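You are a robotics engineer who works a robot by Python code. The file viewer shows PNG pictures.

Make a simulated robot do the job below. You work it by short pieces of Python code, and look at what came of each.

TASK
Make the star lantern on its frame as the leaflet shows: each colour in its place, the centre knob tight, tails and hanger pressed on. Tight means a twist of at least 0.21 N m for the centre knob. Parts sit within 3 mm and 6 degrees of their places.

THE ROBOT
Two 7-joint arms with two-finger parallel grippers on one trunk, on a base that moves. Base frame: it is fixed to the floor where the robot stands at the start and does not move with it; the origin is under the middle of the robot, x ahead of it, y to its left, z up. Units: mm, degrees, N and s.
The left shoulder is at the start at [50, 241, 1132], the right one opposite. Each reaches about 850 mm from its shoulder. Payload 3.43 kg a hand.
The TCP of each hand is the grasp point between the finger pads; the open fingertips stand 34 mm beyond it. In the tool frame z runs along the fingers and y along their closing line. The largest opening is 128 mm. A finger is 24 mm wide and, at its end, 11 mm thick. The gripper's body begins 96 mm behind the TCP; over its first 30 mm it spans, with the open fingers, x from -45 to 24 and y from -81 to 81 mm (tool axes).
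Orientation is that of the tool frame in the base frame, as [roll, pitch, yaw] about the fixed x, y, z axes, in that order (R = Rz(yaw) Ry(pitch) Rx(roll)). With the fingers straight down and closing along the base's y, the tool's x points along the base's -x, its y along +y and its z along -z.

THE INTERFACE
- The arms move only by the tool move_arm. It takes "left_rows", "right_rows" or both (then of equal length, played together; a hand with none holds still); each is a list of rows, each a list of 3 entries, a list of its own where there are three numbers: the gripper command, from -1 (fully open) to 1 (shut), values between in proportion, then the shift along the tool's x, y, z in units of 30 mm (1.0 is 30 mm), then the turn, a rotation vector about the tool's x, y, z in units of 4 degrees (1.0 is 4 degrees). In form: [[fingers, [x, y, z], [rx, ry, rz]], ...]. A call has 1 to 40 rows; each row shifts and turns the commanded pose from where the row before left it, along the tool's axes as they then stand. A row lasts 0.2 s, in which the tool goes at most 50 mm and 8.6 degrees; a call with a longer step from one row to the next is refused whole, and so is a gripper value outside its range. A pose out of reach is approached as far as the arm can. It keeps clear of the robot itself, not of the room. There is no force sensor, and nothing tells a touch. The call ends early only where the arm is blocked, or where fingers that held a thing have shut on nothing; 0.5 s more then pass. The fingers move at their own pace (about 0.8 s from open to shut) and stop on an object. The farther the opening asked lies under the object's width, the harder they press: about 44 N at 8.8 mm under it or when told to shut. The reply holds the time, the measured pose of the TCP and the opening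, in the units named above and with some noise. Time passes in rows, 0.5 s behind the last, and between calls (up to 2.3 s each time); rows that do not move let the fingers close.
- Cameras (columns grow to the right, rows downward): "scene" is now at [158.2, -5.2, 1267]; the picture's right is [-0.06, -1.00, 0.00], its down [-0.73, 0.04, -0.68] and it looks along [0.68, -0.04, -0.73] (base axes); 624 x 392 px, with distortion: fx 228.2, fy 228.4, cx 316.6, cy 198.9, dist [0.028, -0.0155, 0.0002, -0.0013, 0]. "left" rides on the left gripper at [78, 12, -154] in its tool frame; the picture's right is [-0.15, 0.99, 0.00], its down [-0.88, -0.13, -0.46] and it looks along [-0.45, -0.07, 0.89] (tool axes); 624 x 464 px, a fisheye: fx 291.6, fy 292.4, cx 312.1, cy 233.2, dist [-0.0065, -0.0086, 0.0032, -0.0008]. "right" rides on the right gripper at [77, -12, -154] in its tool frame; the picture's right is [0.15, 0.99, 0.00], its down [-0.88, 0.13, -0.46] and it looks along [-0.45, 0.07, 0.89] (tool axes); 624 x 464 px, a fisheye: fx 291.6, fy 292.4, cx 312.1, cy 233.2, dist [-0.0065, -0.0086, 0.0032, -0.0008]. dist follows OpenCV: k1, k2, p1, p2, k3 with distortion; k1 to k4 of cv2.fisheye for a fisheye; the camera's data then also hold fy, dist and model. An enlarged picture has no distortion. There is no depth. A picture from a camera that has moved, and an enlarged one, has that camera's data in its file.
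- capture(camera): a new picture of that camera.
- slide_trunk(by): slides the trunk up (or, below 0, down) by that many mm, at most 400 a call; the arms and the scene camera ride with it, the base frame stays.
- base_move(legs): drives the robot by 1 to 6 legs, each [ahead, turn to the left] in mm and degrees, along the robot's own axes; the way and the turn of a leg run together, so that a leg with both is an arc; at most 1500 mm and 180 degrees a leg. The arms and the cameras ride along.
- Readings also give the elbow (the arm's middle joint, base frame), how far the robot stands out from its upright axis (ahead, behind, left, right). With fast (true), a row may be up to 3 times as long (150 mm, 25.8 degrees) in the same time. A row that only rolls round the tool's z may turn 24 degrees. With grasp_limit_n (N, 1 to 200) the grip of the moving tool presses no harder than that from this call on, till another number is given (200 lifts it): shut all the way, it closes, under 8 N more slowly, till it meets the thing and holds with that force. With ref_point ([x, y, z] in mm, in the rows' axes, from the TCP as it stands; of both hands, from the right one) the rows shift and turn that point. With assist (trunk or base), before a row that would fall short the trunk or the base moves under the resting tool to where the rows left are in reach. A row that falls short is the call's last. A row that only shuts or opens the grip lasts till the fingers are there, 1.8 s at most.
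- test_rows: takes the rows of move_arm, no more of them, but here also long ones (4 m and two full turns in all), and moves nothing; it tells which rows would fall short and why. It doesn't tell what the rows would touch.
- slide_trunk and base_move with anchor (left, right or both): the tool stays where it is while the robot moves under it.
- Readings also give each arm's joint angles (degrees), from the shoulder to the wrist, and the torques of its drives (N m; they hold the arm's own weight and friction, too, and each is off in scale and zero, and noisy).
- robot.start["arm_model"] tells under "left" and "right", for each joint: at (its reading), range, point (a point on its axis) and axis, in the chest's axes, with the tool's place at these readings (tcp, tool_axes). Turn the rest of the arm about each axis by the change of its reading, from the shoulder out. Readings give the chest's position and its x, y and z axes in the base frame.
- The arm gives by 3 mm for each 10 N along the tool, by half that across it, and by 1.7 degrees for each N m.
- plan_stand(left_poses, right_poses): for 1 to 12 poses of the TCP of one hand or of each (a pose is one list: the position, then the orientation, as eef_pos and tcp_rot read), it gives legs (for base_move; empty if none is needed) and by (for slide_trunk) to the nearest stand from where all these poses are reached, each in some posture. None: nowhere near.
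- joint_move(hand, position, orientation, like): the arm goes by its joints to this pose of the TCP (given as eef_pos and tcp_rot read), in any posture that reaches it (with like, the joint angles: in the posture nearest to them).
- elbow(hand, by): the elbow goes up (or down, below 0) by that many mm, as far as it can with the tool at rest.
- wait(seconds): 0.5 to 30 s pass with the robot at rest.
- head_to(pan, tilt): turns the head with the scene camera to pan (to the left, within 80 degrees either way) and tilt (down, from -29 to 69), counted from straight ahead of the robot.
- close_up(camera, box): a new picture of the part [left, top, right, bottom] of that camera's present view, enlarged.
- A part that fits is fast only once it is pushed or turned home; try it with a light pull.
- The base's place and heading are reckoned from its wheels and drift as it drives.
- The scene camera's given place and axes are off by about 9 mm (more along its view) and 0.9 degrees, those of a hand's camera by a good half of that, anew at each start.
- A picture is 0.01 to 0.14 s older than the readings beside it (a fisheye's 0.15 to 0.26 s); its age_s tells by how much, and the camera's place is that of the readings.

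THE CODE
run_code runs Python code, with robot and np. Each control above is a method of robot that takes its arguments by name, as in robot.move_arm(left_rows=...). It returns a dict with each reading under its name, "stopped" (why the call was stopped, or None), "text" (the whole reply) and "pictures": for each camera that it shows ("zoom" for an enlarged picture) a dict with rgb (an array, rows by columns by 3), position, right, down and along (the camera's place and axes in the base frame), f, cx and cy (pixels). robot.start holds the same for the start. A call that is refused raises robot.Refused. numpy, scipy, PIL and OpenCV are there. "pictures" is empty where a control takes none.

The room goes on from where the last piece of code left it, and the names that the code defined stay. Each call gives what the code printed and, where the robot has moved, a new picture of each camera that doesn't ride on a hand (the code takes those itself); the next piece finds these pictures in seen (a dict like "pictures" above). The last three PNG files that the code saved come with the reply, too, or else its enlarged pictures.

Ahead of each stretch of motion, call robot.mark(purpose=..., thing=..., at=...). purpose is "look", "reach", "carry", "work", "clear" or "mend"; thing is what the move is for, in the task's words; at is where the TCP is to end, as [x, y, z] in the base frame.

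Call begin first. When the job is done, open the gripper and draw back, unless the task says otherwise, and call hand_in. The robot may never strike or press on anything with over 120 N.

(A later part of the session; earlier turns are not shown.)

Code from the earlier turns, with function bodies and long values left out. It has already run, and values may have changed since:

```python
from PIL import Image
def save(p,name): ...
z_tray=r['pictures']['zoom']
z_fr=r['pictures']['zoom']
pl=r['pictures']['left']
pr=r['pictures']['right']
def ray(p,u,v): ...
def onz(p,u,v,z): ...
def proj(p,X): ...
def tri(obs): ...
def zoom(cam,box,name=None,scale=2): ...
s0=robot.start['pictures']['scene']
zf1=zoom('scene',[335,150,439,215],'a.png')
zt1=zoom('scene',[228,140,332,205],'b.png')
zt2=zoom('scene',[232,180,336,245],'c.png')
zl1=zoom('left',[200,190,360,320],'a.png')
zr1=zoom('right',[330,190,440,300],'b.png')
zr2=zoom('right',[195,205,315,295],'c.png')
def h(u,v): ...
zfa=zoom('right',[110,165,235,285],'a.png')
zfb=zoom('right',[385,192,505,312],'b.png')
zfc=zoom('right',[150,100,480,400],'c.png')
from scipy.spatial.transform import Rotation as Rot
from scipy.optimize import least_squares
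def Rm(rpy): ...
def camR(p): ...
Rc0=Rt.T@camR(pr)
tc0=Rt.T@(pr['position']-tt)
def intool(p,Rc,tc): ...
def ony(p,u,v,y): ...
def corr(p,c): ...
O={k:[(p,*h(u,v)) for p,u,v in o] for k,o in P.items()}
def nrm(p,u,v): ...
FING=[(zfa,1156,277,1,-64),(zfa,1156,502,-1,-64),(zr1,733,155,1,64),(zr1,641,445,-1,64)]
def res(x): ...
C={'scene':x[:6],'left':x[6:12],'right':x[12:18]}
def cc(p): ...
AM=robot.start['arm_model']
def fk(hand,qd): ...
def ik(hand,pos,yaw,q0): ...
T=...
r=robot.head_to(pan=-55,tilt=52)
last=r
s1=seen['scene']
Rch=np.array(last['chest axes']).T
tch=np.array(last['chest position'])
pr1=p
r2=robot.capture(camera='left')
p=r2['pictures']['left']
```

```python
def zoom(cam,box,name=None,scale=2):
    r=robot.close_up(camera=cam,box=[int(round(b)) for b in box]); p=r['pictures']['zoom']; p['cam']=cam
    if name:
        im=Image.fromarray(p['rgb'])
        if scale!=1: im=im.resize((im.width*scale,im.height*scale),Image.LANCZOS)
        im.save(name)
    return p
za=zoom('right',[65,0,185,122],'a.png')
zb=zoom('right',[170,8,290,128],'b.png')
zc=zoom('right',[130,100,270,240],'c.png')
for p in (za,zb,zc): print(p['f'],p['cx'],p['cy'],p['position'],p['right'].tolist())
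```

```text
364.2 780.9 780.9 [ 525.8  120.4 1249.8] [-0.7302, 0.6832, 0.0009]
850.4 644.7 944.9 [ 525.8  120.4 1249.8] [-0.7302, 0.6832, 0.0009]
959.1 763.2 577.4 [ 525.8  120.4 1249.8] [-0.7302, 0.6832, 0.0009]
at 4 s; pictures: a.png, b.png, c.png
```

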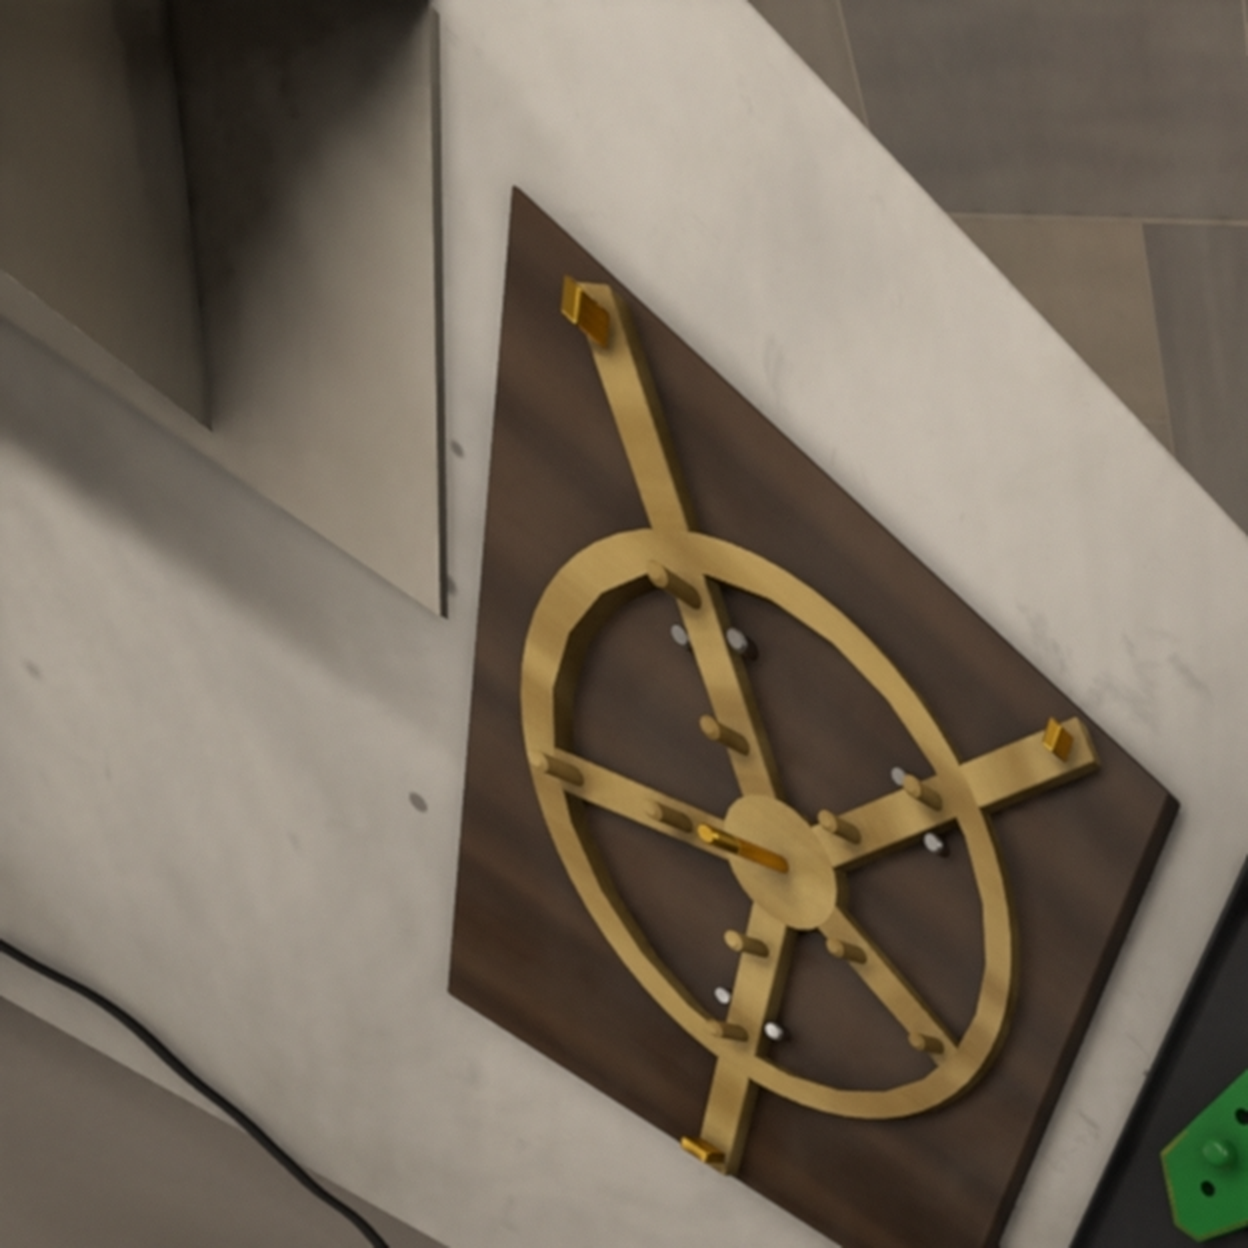

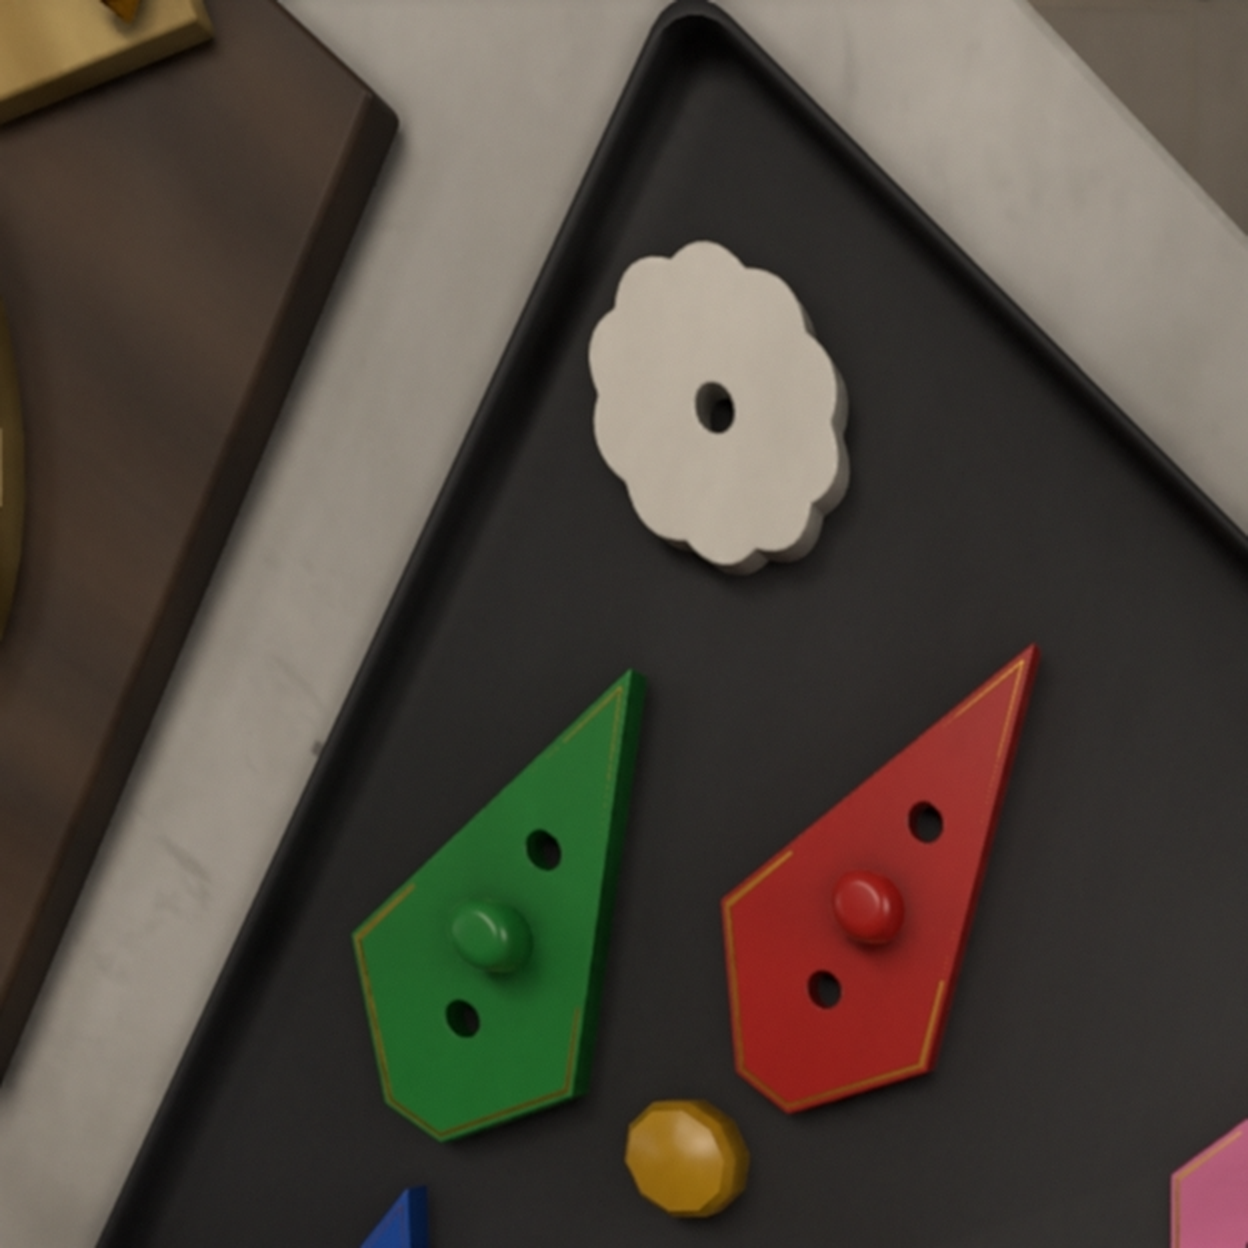

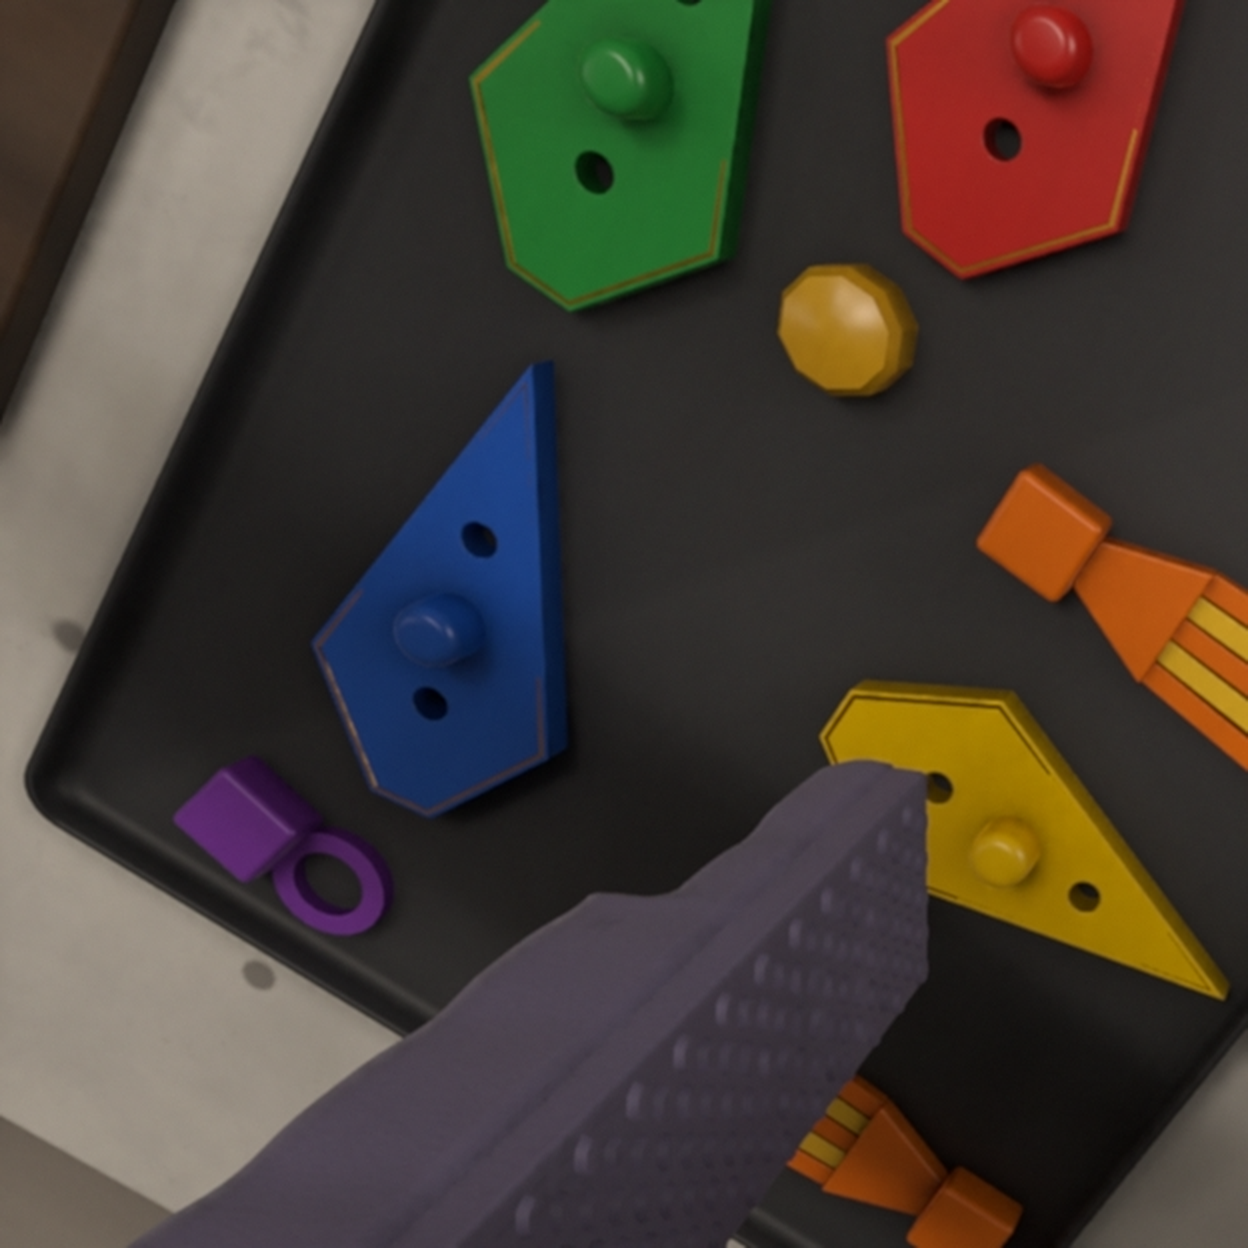

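```python
for p in (s0,zf1,zt1,zt2,z_tray,z_fr,pl,zl1,pr,zr1,zr2,zfa,zfb,zfc): p['ep']=0
def add(p,d,two=True):
    for k,(u,v) in d.items(): O.setdefault(k,[]).append((p,*(h(u,v) if two else (u,v))))
O['knob']=O['knob'][1:]
for k in ('foot1','foot2','postb'): O.pop(k)
add(zf1,dict(tabR=(1121,563),pegYo=(219,222),pegYi=(392,238),pegPo=(800,154),pegPi=(673,203),post=(571,190)))
add(zt1,dict(y_out=(277,423),y_in=(452,405),b_out=(878,318),b_in=(828,223),t1blk=(515,571),hblk=(884,85)))
add(zl1,dict(t1blk=(740,925)))
add(za,dict(tabR=(569,300),tabL=(1051,738),pegRo=(657,574),pegRi=(708,728),pegLo=(911,787),pegLi=(826,821),pegPo=(539,761),pegPi=(652,810),pegYi=(834,948),pegYo=(916,1041),post=(705,833),pin1=(932,843),pin2=(898,776),pin3=(736,640),pin4=(678,634)))
add(zb,dict(ros=(715,407),g_out=(543,849),g_in=(463,1018),r_out=(926,821),r_in=(824,989),gtip=(630,670),gtipb=(646,679)))
add(zc,dict(b_out=(479,539),b_in=(430,704),y_out=(1084,896),y_in=(937,787),t1blk=(1040,537),hblk=(235,825)))
def ba(verbose=True):
    global C,PT,DR,FW
    names=[k for k in O if len(O[k])>1]
    X0=np.array([tri([(corr(p,C[p['cam']]),u,v) for p,u,v in O[k]])[0] for k in names])
    ob=[(i,['scene','left','right'].index(p['cam']),camR(p),p['position'],nrm(p,u,v),p['f'],p.get('ep',1),tuple(p['position'])) for i,k in enumerate(names) for p,u,v in O[k]]
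    I=np.array([o[0] for o in ob]);CI=np.array([o[1] for o in ob]);RR=np.array([o[2] for o in ob]);TT=np.array([o[3] for o in ob]);N=np.array([o[4] for o in ob]);F=np.array([o[5] for o in ob]);EP=np.array([o[6] for o in ob])
    fl=[[names.index(k) for k in names if k.endswith('_in') or k.endswith('_out') or k=='gtip'],[names.index(k) for k in names if k.startswith('peg')]]
    FN=np.array([nrm(p,*h(u,v)) for p,u,v,_,_ in FING]); FS=np.array([[a[3],a[4]] for a in FING],float)
    def res(x):
        Cs=x[:18].reshape(3,6); X=x[23:].reshape(-1,3); dR=Rot.from_rotvec(np.radians(Cs[:,3:])).as_matrix()
        Y=X[I].copy(); Y[EP==0]=Y[EP==0]@Rm([0,0,x[22]]).T+[x[20],x[21],0]
        c=np.einsum('nji,nj->ni',RR,Y-TT)-Cs[CI,:3]; c=np.einsum('nji,nj->ni',dR[CI],c)
        out=[((c[:,:2]/c[:,2:]-N)*F[:,None]/.6).ravel()]
        Fp=np.stack([FS[:,0]*x[18],FS[:,1]+np.sign(FS[:,1])*x[19],34+0*FS[:,0]],1)
        c=((Fp-tc0)@Rc0-Cs[2,:3])@dR[2]; out.append(((c[:,:2]/c[:,2:]-FN)*200/.3).ravel())
        out.append((Cs/[[6,6,10,.6,.6,.6],[3.5,3.5,6,.35,.35,.35],[3.5,3.5,6,.35,.35,.35]]).ravel()); out.append(x[19:23]/[.7,5,5,.5])
        for f_ in fl: out.append((X[f_,2]-X[f_,2].mean())/.15)
        return np.concatenate(out)
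    sol=least_squares(res,np.r_[C['scene'],C['left'],C['right'],11.4,0,0,0,0,X0.ravel()],loss='soft_l1'); x=sol.x
    C={'scene':x[:6],'left':x[6:12],'right':x[12:18]}; DR=x[20:23]; FW=x[18:20]; PT=dict(zip(names,x[23:].reshape(-1,3)))
    print(C,FW,DR,round(sol.cost,1)); sd=np.sqrt(np.diag(np.linalg.inv(sol.jac.T@sol.jac))); print('sd right',sd[12:18])
    if verbose:
        for k in names: print(k,PT[k],end='; ')
    e=np.linalg.norm(sol.fun[:2*len(I)].reshape(-1,2),axis=1); print('\nbig',[(names[I[j]],CI[j],round(e[j],1)) for j in np.where(e>2)[0]])
# nominal camera in the tool frame from the (low-noise) latest readings
Rt=Rm(last['right_tcp_rot']); tt=np.array(last['right_eef_pos']); print(Rt.T@camR(pr1),Rt.T@(pr1['position']-tt),tc0)
Rc0=Rt.T@camR(pr1); tc0=Rt.T@(pr1['position']-tt)
ba()
```

```text
[[ 0.15 -0.88 -0.45]
 [ 0.99  0.13  0.07]
 [-0.   -0.45  0.89]] [  77.25  -12.14 -153.7 ] [  77.85  -12.94 -153.36]
{'scene': array([ 0.76,  7.12, -2.72, -0.21,  0.45, -0.93]), 'left': array([-0.04,  0.47,  6.85,  0.02,  0.02,  0.43]), 'right': array([ 1.56,  4.83, -6.79, -0.28, -0.02,  0.1 ])} [11.47 -0.01] [-1.18 -0.85  0.32] 29.9
sd right [0.57 0.5  2.19 0.12 0.14 0.12]
g_out [637.82 -33.39 754.13]; g_in [684.97 -25.41 754.14]; r_in [610.18  35.33 754.11]; r_out [562.53  28.83 754.14]; p_in [571.14 160.52 754.13]; p_out [523.71 153.07 754.13]; ros [536.95 -57.93 754.05]; knob [671.75  35.57 757.17]; gtip [591.23 -41.11 754.1 ]; gtipb [591.51 -40.77 742.41]; pegLo [ 636.09 -215.59  775.77]; pegLi [ 678.33 -237.99  775.82]; pegRo [ 651.39 -322.45  775.78]; pegRi [ 685.62 -289.26  775.8 ]; tabL [ 572.08 -181.02  771.12]; pin1 [ 652.44 -210.18  759.69]; pin2 [ 640.29 -232.32  760.41]; pin3 [ 650.8  -304.65  759.97]; pin4 [ 667.78 -322.79  760.87]; spotA [417.91 150.38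 737.49]; boardc [ 549.08 -142.56  751.98]; tabR [ 598.33 -374.    771.67]; pegYo [ 733.09 -168.64  775.8 ]; pegYi [ 724.73 -215.56  775.78]; pegPo [ 756.63 -340.7   775.79]; pegPi [ 736.29 -298.01  775.8 ]; post [ 716.79 -258.88  797.78]; y_out [736.89 170.16 754.13]; y_in [742.39 122.63 754.13]; b_out [776.22   2.56 754.14]; b_in [821.93  17.11 754.13]; t1blk [671.32  99.47 757.64]; hblk [886.43  -0.24 758.39]; 
big [('knob', np.int64(1), np.float64(7.5))]
at 4 s; pictures: none, as the robot has not moved
```

```python
from scipy.interpolate import PchipInterpolator
def G(w): return float(np.clip(1-2*w/128,-1,1))
cmd=dict(p=np.array(last['right_eef_pos'],float),a=np.array([0.,0.,218.4]),g=-1.0)  # a: tilt about base x, base y, yaw
def Rcmd(a): return Rot.from_rotvec(np.radians([a[0],a[1],0])).as_matrix()@Rm([180,0,a[2]])
def mkrows(poses,gs):
    rows=[];p0=cmd['p'];R0=Rcmd(cmd['a'])
    for ps,g in zip(poses,gs):
        R1=Rcmd(ps[3:]); rows.append([float(g),(R0.T@(ps[:3]-p0)/30).tolist(),(np.degrees(Rot.from_matrix(R0.T@R1).as_rotvec())/4).tolist()]); p0=ps[:3];R0=R1
    return rows
def full(w):
    w=np.array(w,float); return np.r_[w[:3],0,0,w[3]] if len(w)==4 else w
def path(wps,v=44,w=8.2,blend=25,acc=.34):
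    W=[np.r_[cmd['p'],cmd['a']]]+[full(x) for x in wps]
    D=[W[0]]
    for i in range(1,len(W)):
        if i<len(W)-1:
            la=np.linalg.norm((W[i]-W[i-1])[:3]);lb=np.linalg.norm((W[i+1]-W[i])[:3])
            a=W[i]+(W[i-1]-W[i])*min(.5,(blend if la<80 else 60)/max(la,1e-6)); b=W[i]+(W[i+1]-W[i])*min(.5,(blend if lb<80 else 60)/max(lb,1e-6))
            for t in np.linspace(0,1,30): D.append((1-t)**2*a+2*t*(1-t)*W[i]+t*t*b)
        else: D.append(W[i])
    D=np.array(D); d=np.diff(D,axis=0); c=np.maximum(np.linalg.norm(d[:,:3],axis=1)/v,np.linalg.norm(d[:,3:],axis=1)/w)+1e-9; s=np.r_[0,np.cumsum(c)]
    n=1
    while True:
        k=np.arange(n); prof=np.minimum(1,acc*np.minimum(k+1,n-k))
        if prof.sum()>=s[-1]: break
        n+=1
    ss=np.cumsum(prof)/prof.sum()*s[-1]
    return np.stack([np.interp(ss,s,D[:,j]) for j in range(6)],1)
LOG=[]
def grips(n,g,g_from=0):
    return [cmd['g'] if (g is None or i<g_from) else g for i in range(n)]
def test(poses,g=None):
    print(len(poses),robot.test_rows(right_rows=mkrows(poses,grips(len(poses),g)))['text'])
def play(poses,g=None,g_from=0,gs=None,**kw):
    global last
    gs=gs if gs is not None else grips(len(poses),g,g_from)
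    r=robot.move_arm(right_rows=mkrows(poses,gs),**kw); last=r
    cmd['p']=poses[-1][:3].copy();cmd['a']=poses[-1][3:].copy();cmd['g']=gs[-1]
    ep=np.array(r['right_eef_pos'])-cmd['p']; ea=np.degrees(Rot.from_matrix(Rm(r['right_tcp_rot'])@Rcmd(cmd['a']).T).as_rotvec())
    LOG.append((poses[-1].copy(),{k:v for k,v in r.items() if k not in('pictures','text')}))
    print('t',r['time'],'stopped',r['stopped'],'pos',r['right_eef_pos'],r['right_tcp_rot'],'gap',r['right_finger_gap'],'err',ep,ea)
    print('  q',r['right_joint angles'],'tau',r['right_joint torques'],'elbow',r['right_elbow'],'chest',r['chest position'])
    return r
pp=path([[661.4,-29.4,835,189.6]]); test(pp,G(46))
```

```text
10 every row is in reach
at 4 s; pictures: scene
```

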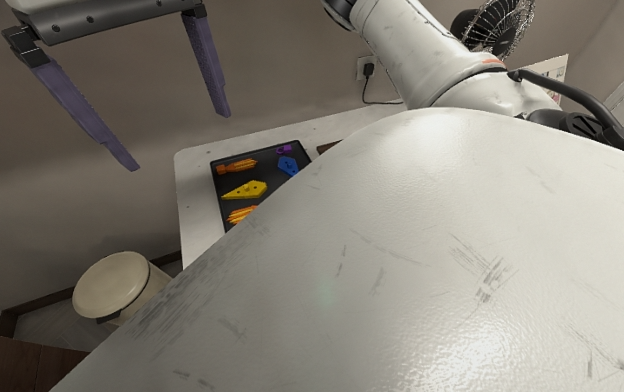

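```python
robot.mark(purpose='reach',thing='green star point',at=[661,-29,790])
r=play(pp,G(46))
def cap(name='a.png',cam='right'):
    p=robot.capture(camera=cam)['pictures'][cam]; p['cam']=cam
    if name: save(p,name)
    return p
def zoomat(pf,pts,name=None,margin=8,minw=104,scale=2):
    uv=np.atleast_2d(proj(cc(pf),pts)); lo=uv.min(0)-margin; hi=uv.max(0)+margin; c=(lo+hi)/2; w=np.maximum(hi-lo,minw)
    lo=np.maximum(c-w/2,0); hi=np.minimum(c+w/2,[624,464]); return zoom(pf['cam'],[*lo,*hi],name,scale)
pf=cap(); print(pf['position'])
zg1=zoomat(pf,[PT['gtip'],PT['g_in']+[35,0,0]],'b.png'); print(zg1['position'],zg1['f'])
```

```text
t 6.5 stopped None pos [659.4, -29.9, 833.7] [179.9, -0.1, -170.1] gap 46.4 err [-2.  -0.5 -1.3] [0.08 0.12 0.3 ]
  q [82.9, 85.0, -95.2, 122.5, -97.1, 79.8, -113.2] tau [6.08, 1.52, 7.84, 0.69, -0.06, 0.15, 0.02] elbow [571.3, -315.5, 1122.3] chest [155.2, 54.9, 1131.0]
[584.8 -55.9 988.4]
[584.8 -55.9 988.4] 1090.0
at 6 s; pictures: scene, a.png, b.png
```

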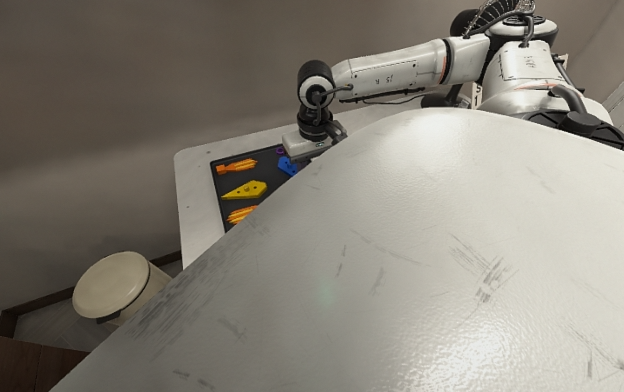

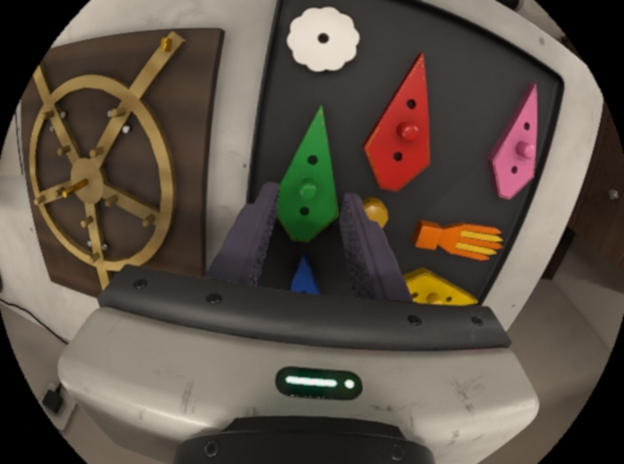

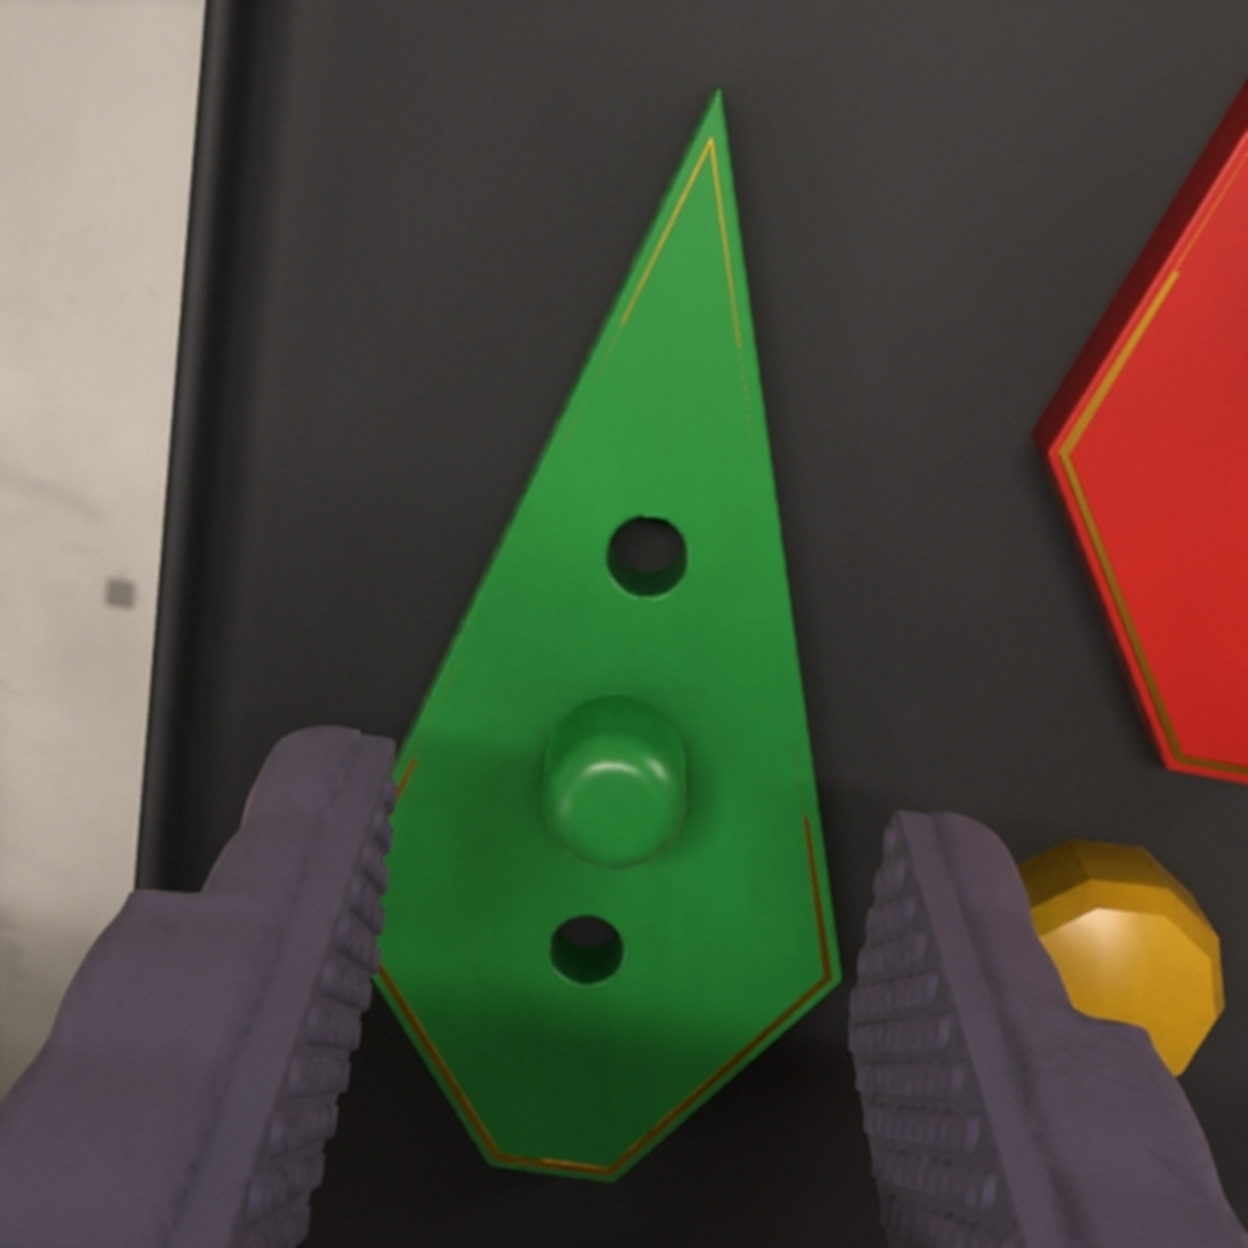

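```python
zg2=zoom('right',[95,22,235,150],'a.png')
zg3=zoom('right',[52,135,160,240],'b.png')
zg4=zoom('right',[285,0,470,250],'c.png')
for p in (zg2,zg3,zg4): print(p['f'],p['cx'],p['cy'])
Rt=Rm(last['right_tcp_rot']); tt=np.array(last['right_eef_pos']); print(np.degrees(Rot.from_matrix(Rc0.T@Rt.T@camR(pf)).as_rotvec()),Rt.T@(pf['position']-tt),tc0)
```

```text
636.7 801.4 796.4
807.9 1089.6 503.8
485.3 140.0 592.8
[-0.2   0.    0.09] [  78.23  -12.52 -154.59] [  77.25  -12.14 -153.7 ]
at 6 s; pictures: a.png, b.png, c.png
```

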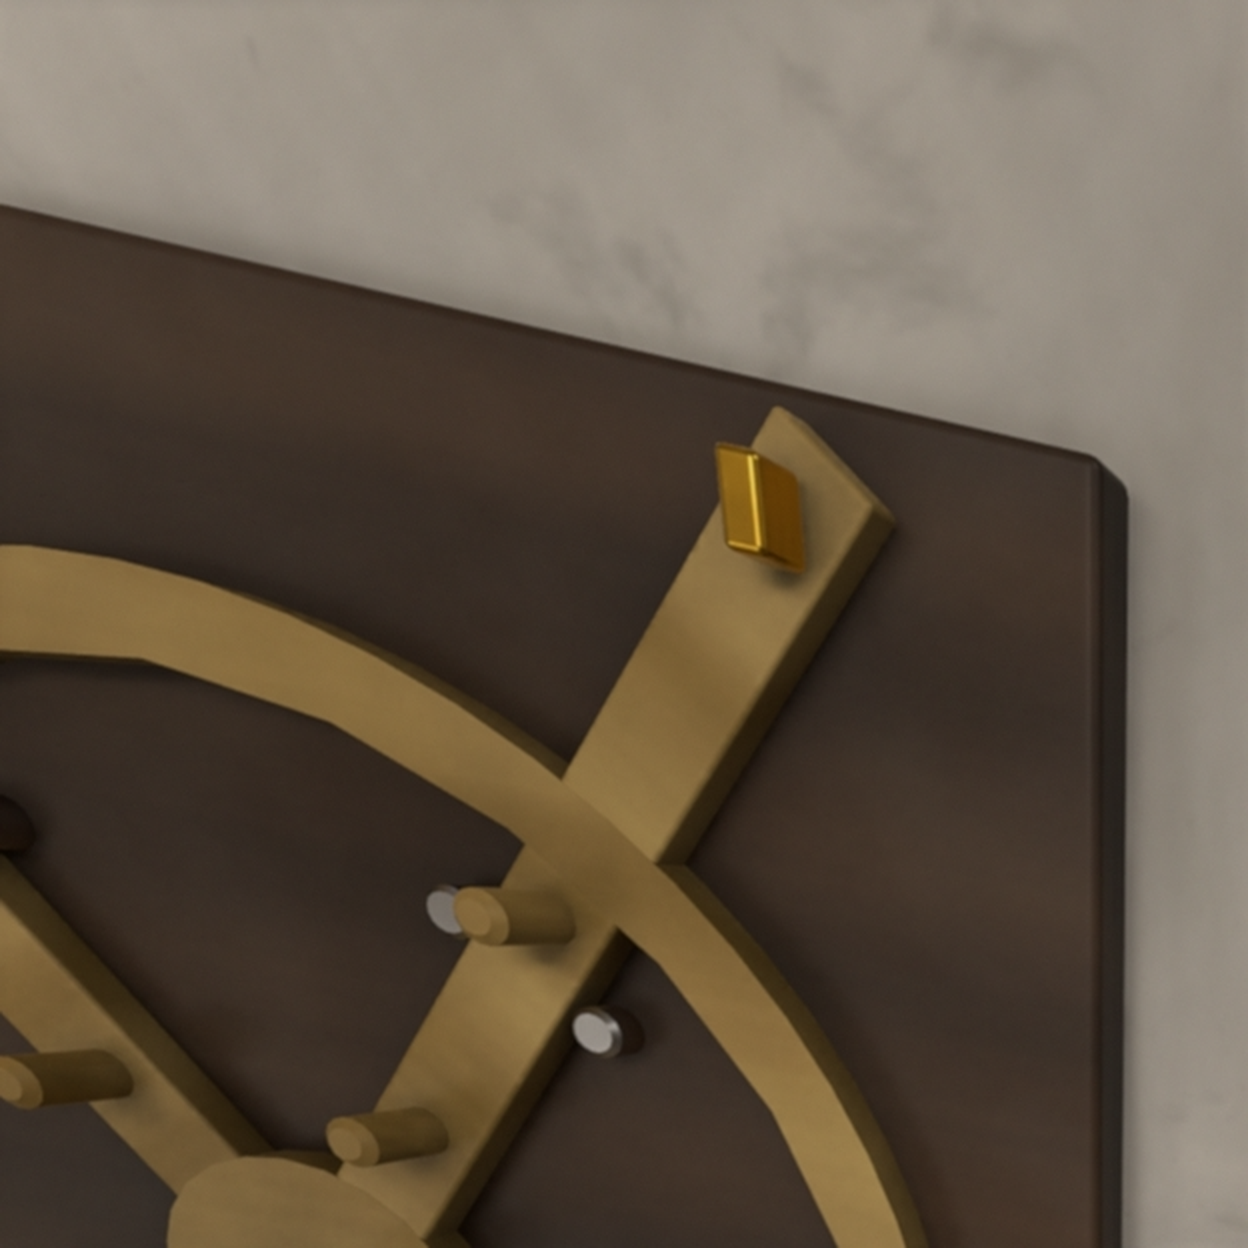

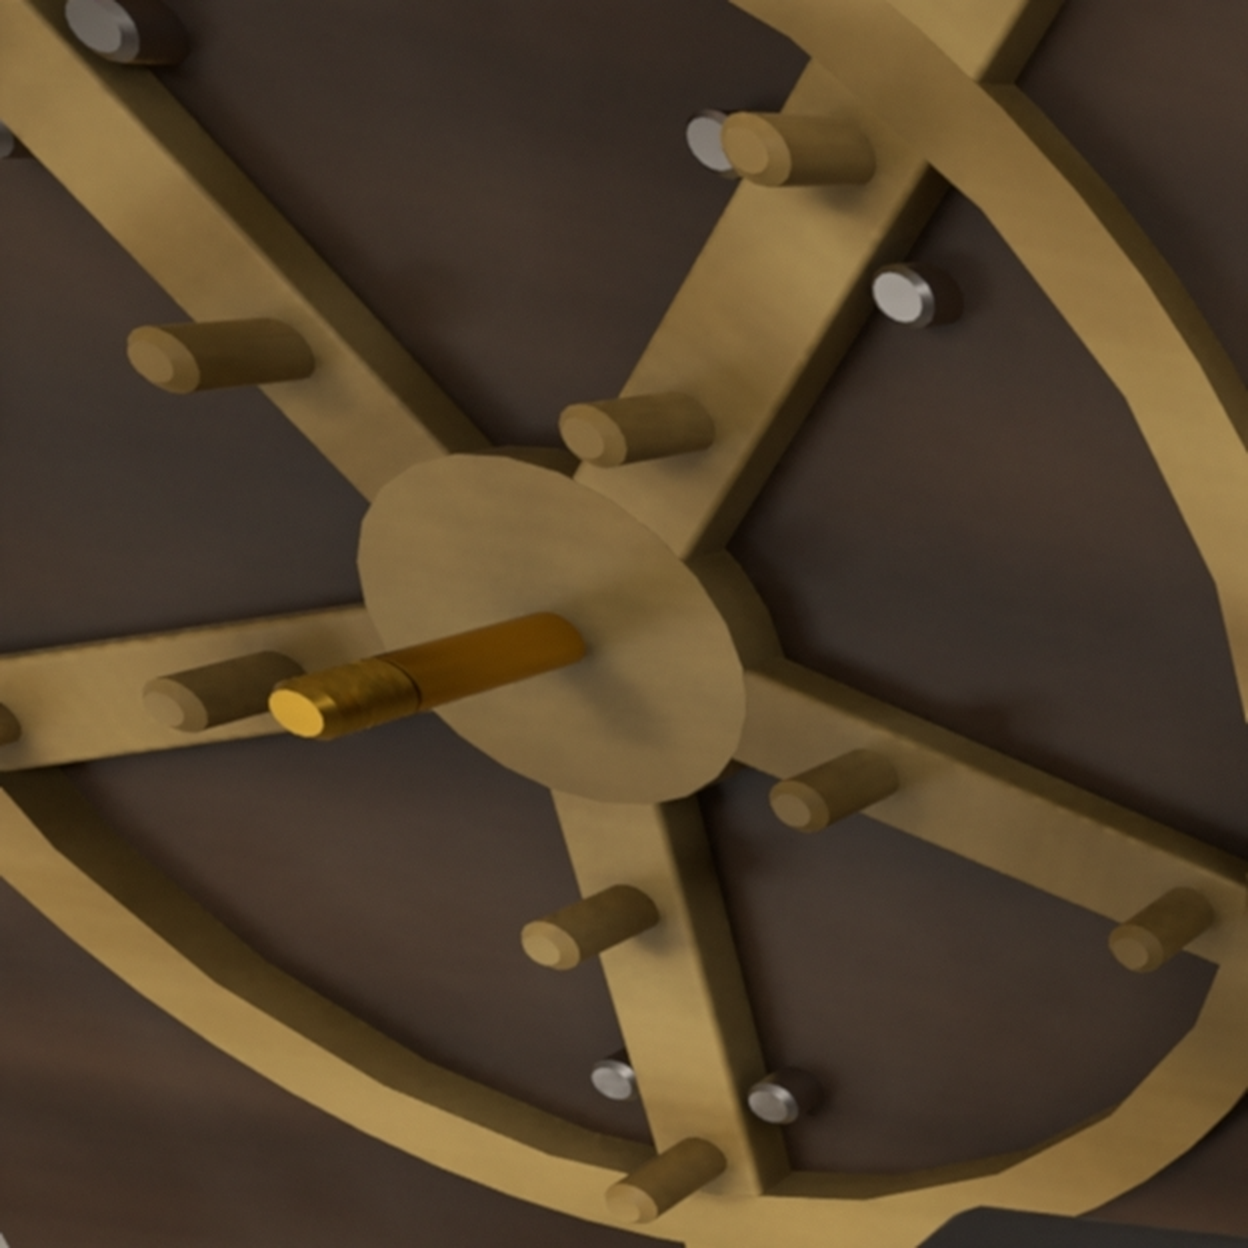

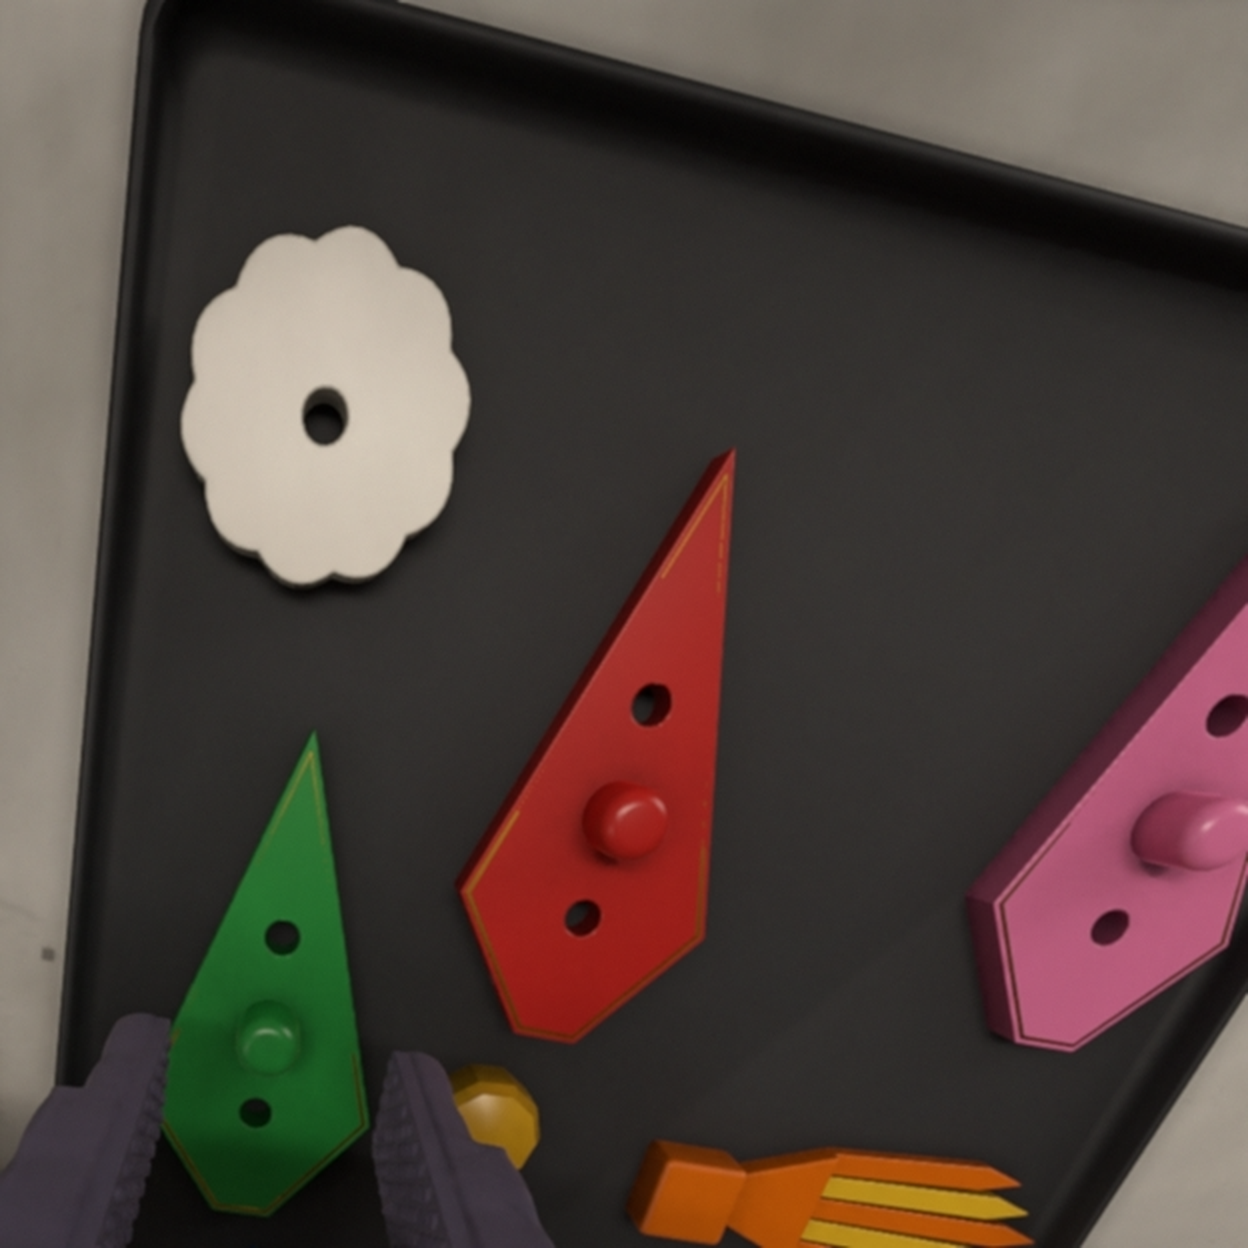

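```python
add(zg1,dict(g_out=(647,556),g_in=(587,949),gtip=(719,88)))
add(zg2,dict(tabL=(739,498),pegLo=(475,913),pegLi=(344,1139),pin1=(593,1029),boardc=(1092,461)))
add(zg3,dict(pegLo=(746,145),pegLi=(583,433),pegRi=(151,359),pegPi=(164,704),pegYi=(790,806),pegYo=(1129,947),pegTi=(543,945),pegTo=(626,1203),post=(297,712),pin1=(897,294),pin3=(95,24),pin5=(611,1079),pin6=(769,1102)))
add(za,dict(pegTi=(732,940),pin5=(722,995),pin6=(772,1030)))
add(zg4,dict(ros=(325,416),r_out=(651,704),r_in=(582,918),p_in=(1109,927),p_out=(1228,715)))
O.pop('knob')
FING+= [(zg1,394,738,1,-23.2),(zg1,897,811,1,23.2)]
tc0=np.array([77.6,-12.4,-153.9])
from scipy.sparse import lil_matrix
def ba(verbose=True,sv=(.3,.06)):
    global C,PT,DR,FW,VW
    names=[k for k in O if len({tuple(o[0]['position']) for o in O[k]})>1]
    X0=np.array([tri([(corr(p,C[p['cam']]),u,v) for p,u,v in O[k]])[0] for k in names])
    ob=[(i,['scene','left','right'].index(p['cam']),camR(p),p['position'],nrm(p,u,v),p['f'],p.get('ep',1),tuple(p['position'])) for i,k in enumerate(names) for p,u,v in O[k]]
    views=list(dict.fromkeys(o[7] for o in ob)); VI=np.array([views.index(o[7]) for o in ob]); nv=len(views)
    I=np.array([o[0] for o in ob]);CI=np.array([o[1] for o in ob]);RR=np.array([o[2] for o in ob]);TT=np.array([o[3] for o in ob]);N=np.array([o[4] for o in ob]);F=np.array([o[5] for o in ob]);EP=np.array([o[6] for o in ob])
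    fl=[[names.index(k) for k in names if k.endswith('_in') or k.endswith('_out') or k=='gtip'],[names.index(k) for k in names if k.startswith('peg')]]
    FN=np.array([nrm(p,*h(u,v)) for p,u,v,_,_ in FING]); FS=np.array([[a[3],a[4]] for a in FING],float)
    def res(x):
        Cs=x[:18].reshape(3,6); V=x[23:23+6*nv].reshape(-1,6); X=x[23+6*nv:].reshape(-1,3); A=Cs[CI]+V[VI]; dR=Rot.from_rotvec(np.radians(A[:,3:])).as_matrix()
        Y=X[I].copy(); Y[EP==0]=Y[EP==0]@Rm([0,0,x[22]]).T+[x[20],x[21],0]
        c=np.einsum('nji,nj->ni',RR,Y-TT)-A[:,:3]; c=np.einsum('nji,nj->ni',dR,c)
        out=[((c[:,:2]/c[:,2:]-N)*F[:,None]/.6).ravel()]
        Fp=np.stack([FS[:,0]*x[18],FS[:,1]+np.sign(FS[:,1])*x[19],34+0*FS[:,0]],1)
        c=((Fp-tc0)@Rc0-Cs[2,:3])@Rot.from_rotvec(np.radians(Cs[2,3:])).as_matrix(); out.append(((c[:,:2]/c[:,2:]-FN)*200/.3).ravel())
        out.append((Cs/[[6,6,10,.6,.6,.6],[3.5,3.5,6,.35,.35,.35],[3.5,3.5,6,.35,.35,.35]]).ravel()); out.append(x[19:23]/[.7,5,5,.5]); out.append((V/np.repeat(sv,3)).ravel())
        for f_ in fl: out.append((X[f_,2]-X[f_,2].mean())/.1)
        return np.concatenate(out)
    sol=least_squares(res,np.r_[C['scene'],C['left'],C['right'],11.4,0,DR,np.zeros(6*nv),X0.ravel()],loss='soft_l1'); x=sol.x
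    C={'scene':x[:6],'left':x[6:12],'right':x[12:18]}; DR=x[20:23]; FW=x[18:20]; PT=dict(zip(names,x[23+6*nv:].reshape(-1,3))); VW=dict(zip(views,x[23:23+6*nv].reshape(-1,6)))
    print(C,FW,DR,round(sol.cost,1)); sd=np.sqrt(np.diag(np.linalg.inv(sol.jac.T@sol.jac))); print('sd right',sd[12:18])
    for k,v in VW.items(): print(np.array(k),v)
    if verbose:
        for k in names: print(k,PT[k],end='; ')
    e=np.linalg.norm(sol.fun[:2*len(I)].reshape(-1,2),axis=1); print('\nbig',[(names[I[j]],int(VI[j]),float(round(e[j],1))) for j in np.where(e>2)[0]],'fing',sol.fun[2*len(I):2*len(I)+2*len(FING)])
ba()
```

```text
{'scene': array([ 0.37,  5.69, -5.33, -0.17,  0.51, -0.94]), 'left': array([ 0.31,  2.09,  4.69,  0.05, -0.02,  0.41]), 'right': array([ 2.43,  5.09, -9.75, -0.37, -0.18,  0.09])} [11.7   0.97] [-0.59 -0.85  0.42] 39.4
sd right [0.4  0.4  1.33 0.09 0.1  0.1 ]
[ 158.2   -5.2 1267. ] [ 0.    0.01 -0.   -0.    0.   -0.01]
[ 326.1  190.2 1181.3] [ 0.    0.01  0.01  0.   -0.    0.01]
[ 330.2 -180.6 1249.4] [ 0.    0.07 -0.16 -0.01  0.01  0.  ]
[ 525.8  120.4 1249.8] [-0.15 -0.15 -0.04  0.03 -0.02  0.02]
[584.8 -55.9 988.4] [ 0.23 -0.01  0.15 -0.01  0.01 -0.02]
g_out [637.82 -34.81 756.27]; g_in [685.03 -26.9  756.28]; r_in [610.17  34.02 756.26]; r_out [562.45  27.56 756.26]; p_in [571.32 159.4  756.25]; p_out [523.78 152.1  756.27]; ros [536.65 -59.21 756.19]; gtip [590.97 -42.53 756.27]; gtipb [591.34 -42.17 744.57]; pegLo [ 635.59 -217.48  778.53]; pegLi [ 677.73 -240.2   778.58]; pegRo [ 650.65 -324.49  778.52]; pegRi [ 685.11 -291.31  778.52]; tabL [ 571.07 -182.51  774.  ]; pin1 [ 652.17 -212.09  761.94]; pin2 [ 639.87 -234.24  762.77]; pin3 [ 650.77 -307.05  761.54]; pin4 [ 667.34 -325.09  763.23]; spotA [417.88 149.56 739.4 ]; boardc [ 549.   -144.34  753.83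]; tabR [ 597.62 -376.25  774.  ]; pegYo [ 732.69 -170.91  778.54]; pegYi [ 724.39 -217.97  778.54]; pegPo [ 756.11 -343.02  778.54]; pegPi [ 735.51 -300.24  778.55]; post [ 717.18 -261.3   799.34]; y_out [737.4  168.88 756.27]; y_in [742.84 121.25 756.27]; b_out [776.66   0.83 756.27]; b_in [822.57  15.33 756.27]; t1blk [671.48  98.16 759.76]; hblk [887.46  -2.24 760.39]; pegTi [ 759.85 -254.9   778.54]; pin5 [ 798.79 -264.32  759.84]; pin6 [ 793.89 -237.8   761.48]; 
big [('post', 3, 2.1)] fing [ 0.1  -0.32 -0.05 -0.06 -0.41 -0.13  0.16  0.36  0.07  0.63 -0.02 -0.02]
at 6 s; pictures: none, as the robot has not moved
```

```python
def cc(p): return corr(p,C[p['cam']]+VW.get(tuple(p['position']),0))
q=cc(zg1); zt=756.27
o=(PT['g_out']+PT['g_in'])/2; d=PT['g_out']-PT['g_in']; yg=np.degrees(np.arctan2(d[1],d[0])); print(o,yg,np.linalg.norm(d))
Rg=Rm([0,0,yg])
for n,(u,v) in dict(tip=(719,88),c1=(841,982),c2=(613,1181),c3=(492,1164),h1=(607,556),h2=(688,556),h3=(647,515),h4=(647,597),s1=(543,775),s2=(687,770),s3=(617,695),i1=(551,949),i2=(623,949)).items(): print(n,Rg.T@(onz(q,*h(u,v),zt)-o))
for z in (769,771,773): print('stud top',z,Rg.T@(onz(q,*h(616,806),z)-o))
pegs=np.array([PT[k] for k in ('pegTi','pegYi','pegLi','pegRi','pegPi')]); fc=pegs.mean(0); print(fc)
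for k in PT:
    if k[:3] in('peg','tab','pos','pin'):
        d=PT[k]-fc; print(k,round(np.hypot(*d[:2]),2),round(np.degrees(np.arctan2(d[1],d[0]))%72,2))
q=cc(zg3)
for z in (762,763,764,765): print(z,'hub',[round(np.linalg.norm((onz(q,*h(u,v),z)-fc)[:2]),2) for u,v in [(357,556),(745,690),(640,803),(450,454)]])
for nm,a,b in [('pegLi',(640,394),(650,459)),('pegRi',(220,320),(230,387)),('pegLo',(800,115),(800,185))]:
    print(nm,[abs(np.dot(np.cross(ray(q,*h(*w)),[0,0,1])/np.linalg.norm(np.cross(ray(q,*h(*w)),[0,0,1])),PT[nm]-q['position'])) for w in (a,b)])
print('post',[abs(np.dot(np.cross(ray(q,*h(*w)),[0,0,1])/np.linalg.norm(np.cross(ray(q,*h(*w)),[0,0,1])),fc-q['position'])) for w in ((470,632),(490,687),(330,667),(360,727))])
```

```text
[661.42 -30.86 756.28] -170.49266673778126 47.86480146611767
tip [71.45 -0.11 -0.01]
c1 [-23.6  -31.29  -0.01]
c2 [-55.27  -7.84  -0.01]
c3 [-55.13   7.73  -0.01]
h1 [23.23  4.32 -0.01]
h2 [24.58 -4.56 -0.01]
h3 [28.33  0.61 -0.01]
h4 [19.39 -0.76 -0.01]
s1 [-2.96  8.04 -0.01]
s2 [ 0.15 -8.42 -0.01]
s3 [ 7.76  0.92 -0.01]
i1 [-24.59   4.23  -0.01]
i2 [-23.28  -4.38  -0.01]
stud top 769 [-0.96 -0.36 12.72]
stud top 771 [-0.26 -0.28 14.72]
stud top 773 [ 0.44 -0.19 16.72]
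[ 716.52 -260.93  778.55]
pegLo 91.85 7.77
pegLi 43.98 7.89
pegRo 91.54 7.98
pegRi 43.7 8.05
tabL 165.24 7.67
pin1 80.78 70.8
pin2 81.16 16.8
pin3 80.31 71.05
pin4 80.84 16.53
tabR 165.64 8.13
pegYo 91.46 7.82
pegYi 43.67 7.62
pegPo 91.14 7.75
pegPi 43.66 7.79
post 0.76 42.3
pegTi 43.75 7.91
pin5 82.34 69.63
pin6 80.75 16.64
762 hub [np.float64(26.5), np.float64(25.27), np.float64(26.53), np.float64(25.51)]
763 hub [np.float64(25.6), np.float64(26.03), np.float64(26.18), np.float64(25.53)]
764 hub [np.float64(24.71), np.float64(26.8), np.float64(25.88), np.float64(25.6)]
765 hub [np.float64(23.84), np.float64(27.58), np.float64(25.62), np.float64(25.7)]
pegLi [np.float64(3.448602540944459), np.float64(4.43916386666932)]
pegRi [np.float64(3.7507552395811667), np.float64(4.172242911073887)]
pegLo [np.float64(3.3755446910761018), np.float64(4.37746201989465)]
post [np.float64(3.227026414231629), np.float64(4.107215591559263), np.float64(3.5830858696098233), np.float64(4.093821809799709)]
at 6 s; pictures: none, as the robot has not moved
```

```python
def tool_from(p):
    q=corr(p,VW.get(tuple(p['position']),np.zeros(6))); R=camR(q)@Rc0.T; return q['position']-R@tc0,R
def ang_of(R,ref):
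    yaw=np.degrees(np.arctan2(R[1,0],R[0,0])); yaw=ref+(yaw-ref+180)%360-180
    t=np.degrees(Rot.from_matrix(R@Rm([180,0,yaw]).T).as_rotvec()); return np.array([t[0],t[1],yaw+t[2]])
def state(p):
    t,R=tool_from(p); a=ang_of(R,cmd['a'][2]); m=np.r_[t,a]; e=m-np.r_[cmd['p'],cmd['a']]; print('tool',m,'minus cmd',e); return m,e
m,e=state(pf)
tgt=full([661.4,-30.9,792.3,189.5]); e[3:5]=0
r=play(path([tgt-e],v=25))
pf=cap(None); m,e=state(pf)
zg5=zoomat(pf,[PT['gtip'],PT['g_in']+[35,0,0]],'a.png')
print([proj(cc(zg5),PT[k])*2+.5 for k in('g_out','g_in','gtip')])
```

```text
tool [659.3  -29.68 834.53   0.19  -0.06 189.85] minus cmd [-2.1  -0.28 -0.47  0.19 -0.06  0.25]
t 7.7 stopped None pos [662.8, -30.9, 793.3] [179.8, 0.2, -170.6] gap 46.4 err [-0.7  -0.28  0.53] [ 0.23 -0.16  0.15]
  q [77.9, 83.1, -97.9, 119.8, -101.4, 73.3, -112.5] tau [5.1, 2.21, 7.51, 1.02, -0.02, 0.02, 0.07] elbow [576.4, -307.9, 1115.5] chest [155.3, 54.9, 1131.0]
tool [662.74 -29.55 793.7    0.16  -0.18 189.33] minus cmd [-0.76  1.07  0.93  0.16 -0.18  0.08]
[array([659.32, 565.18]), array([601.13, 958.83]), array([732.21,  81.14])]
at 8 s; pictures: scene, a.png
```

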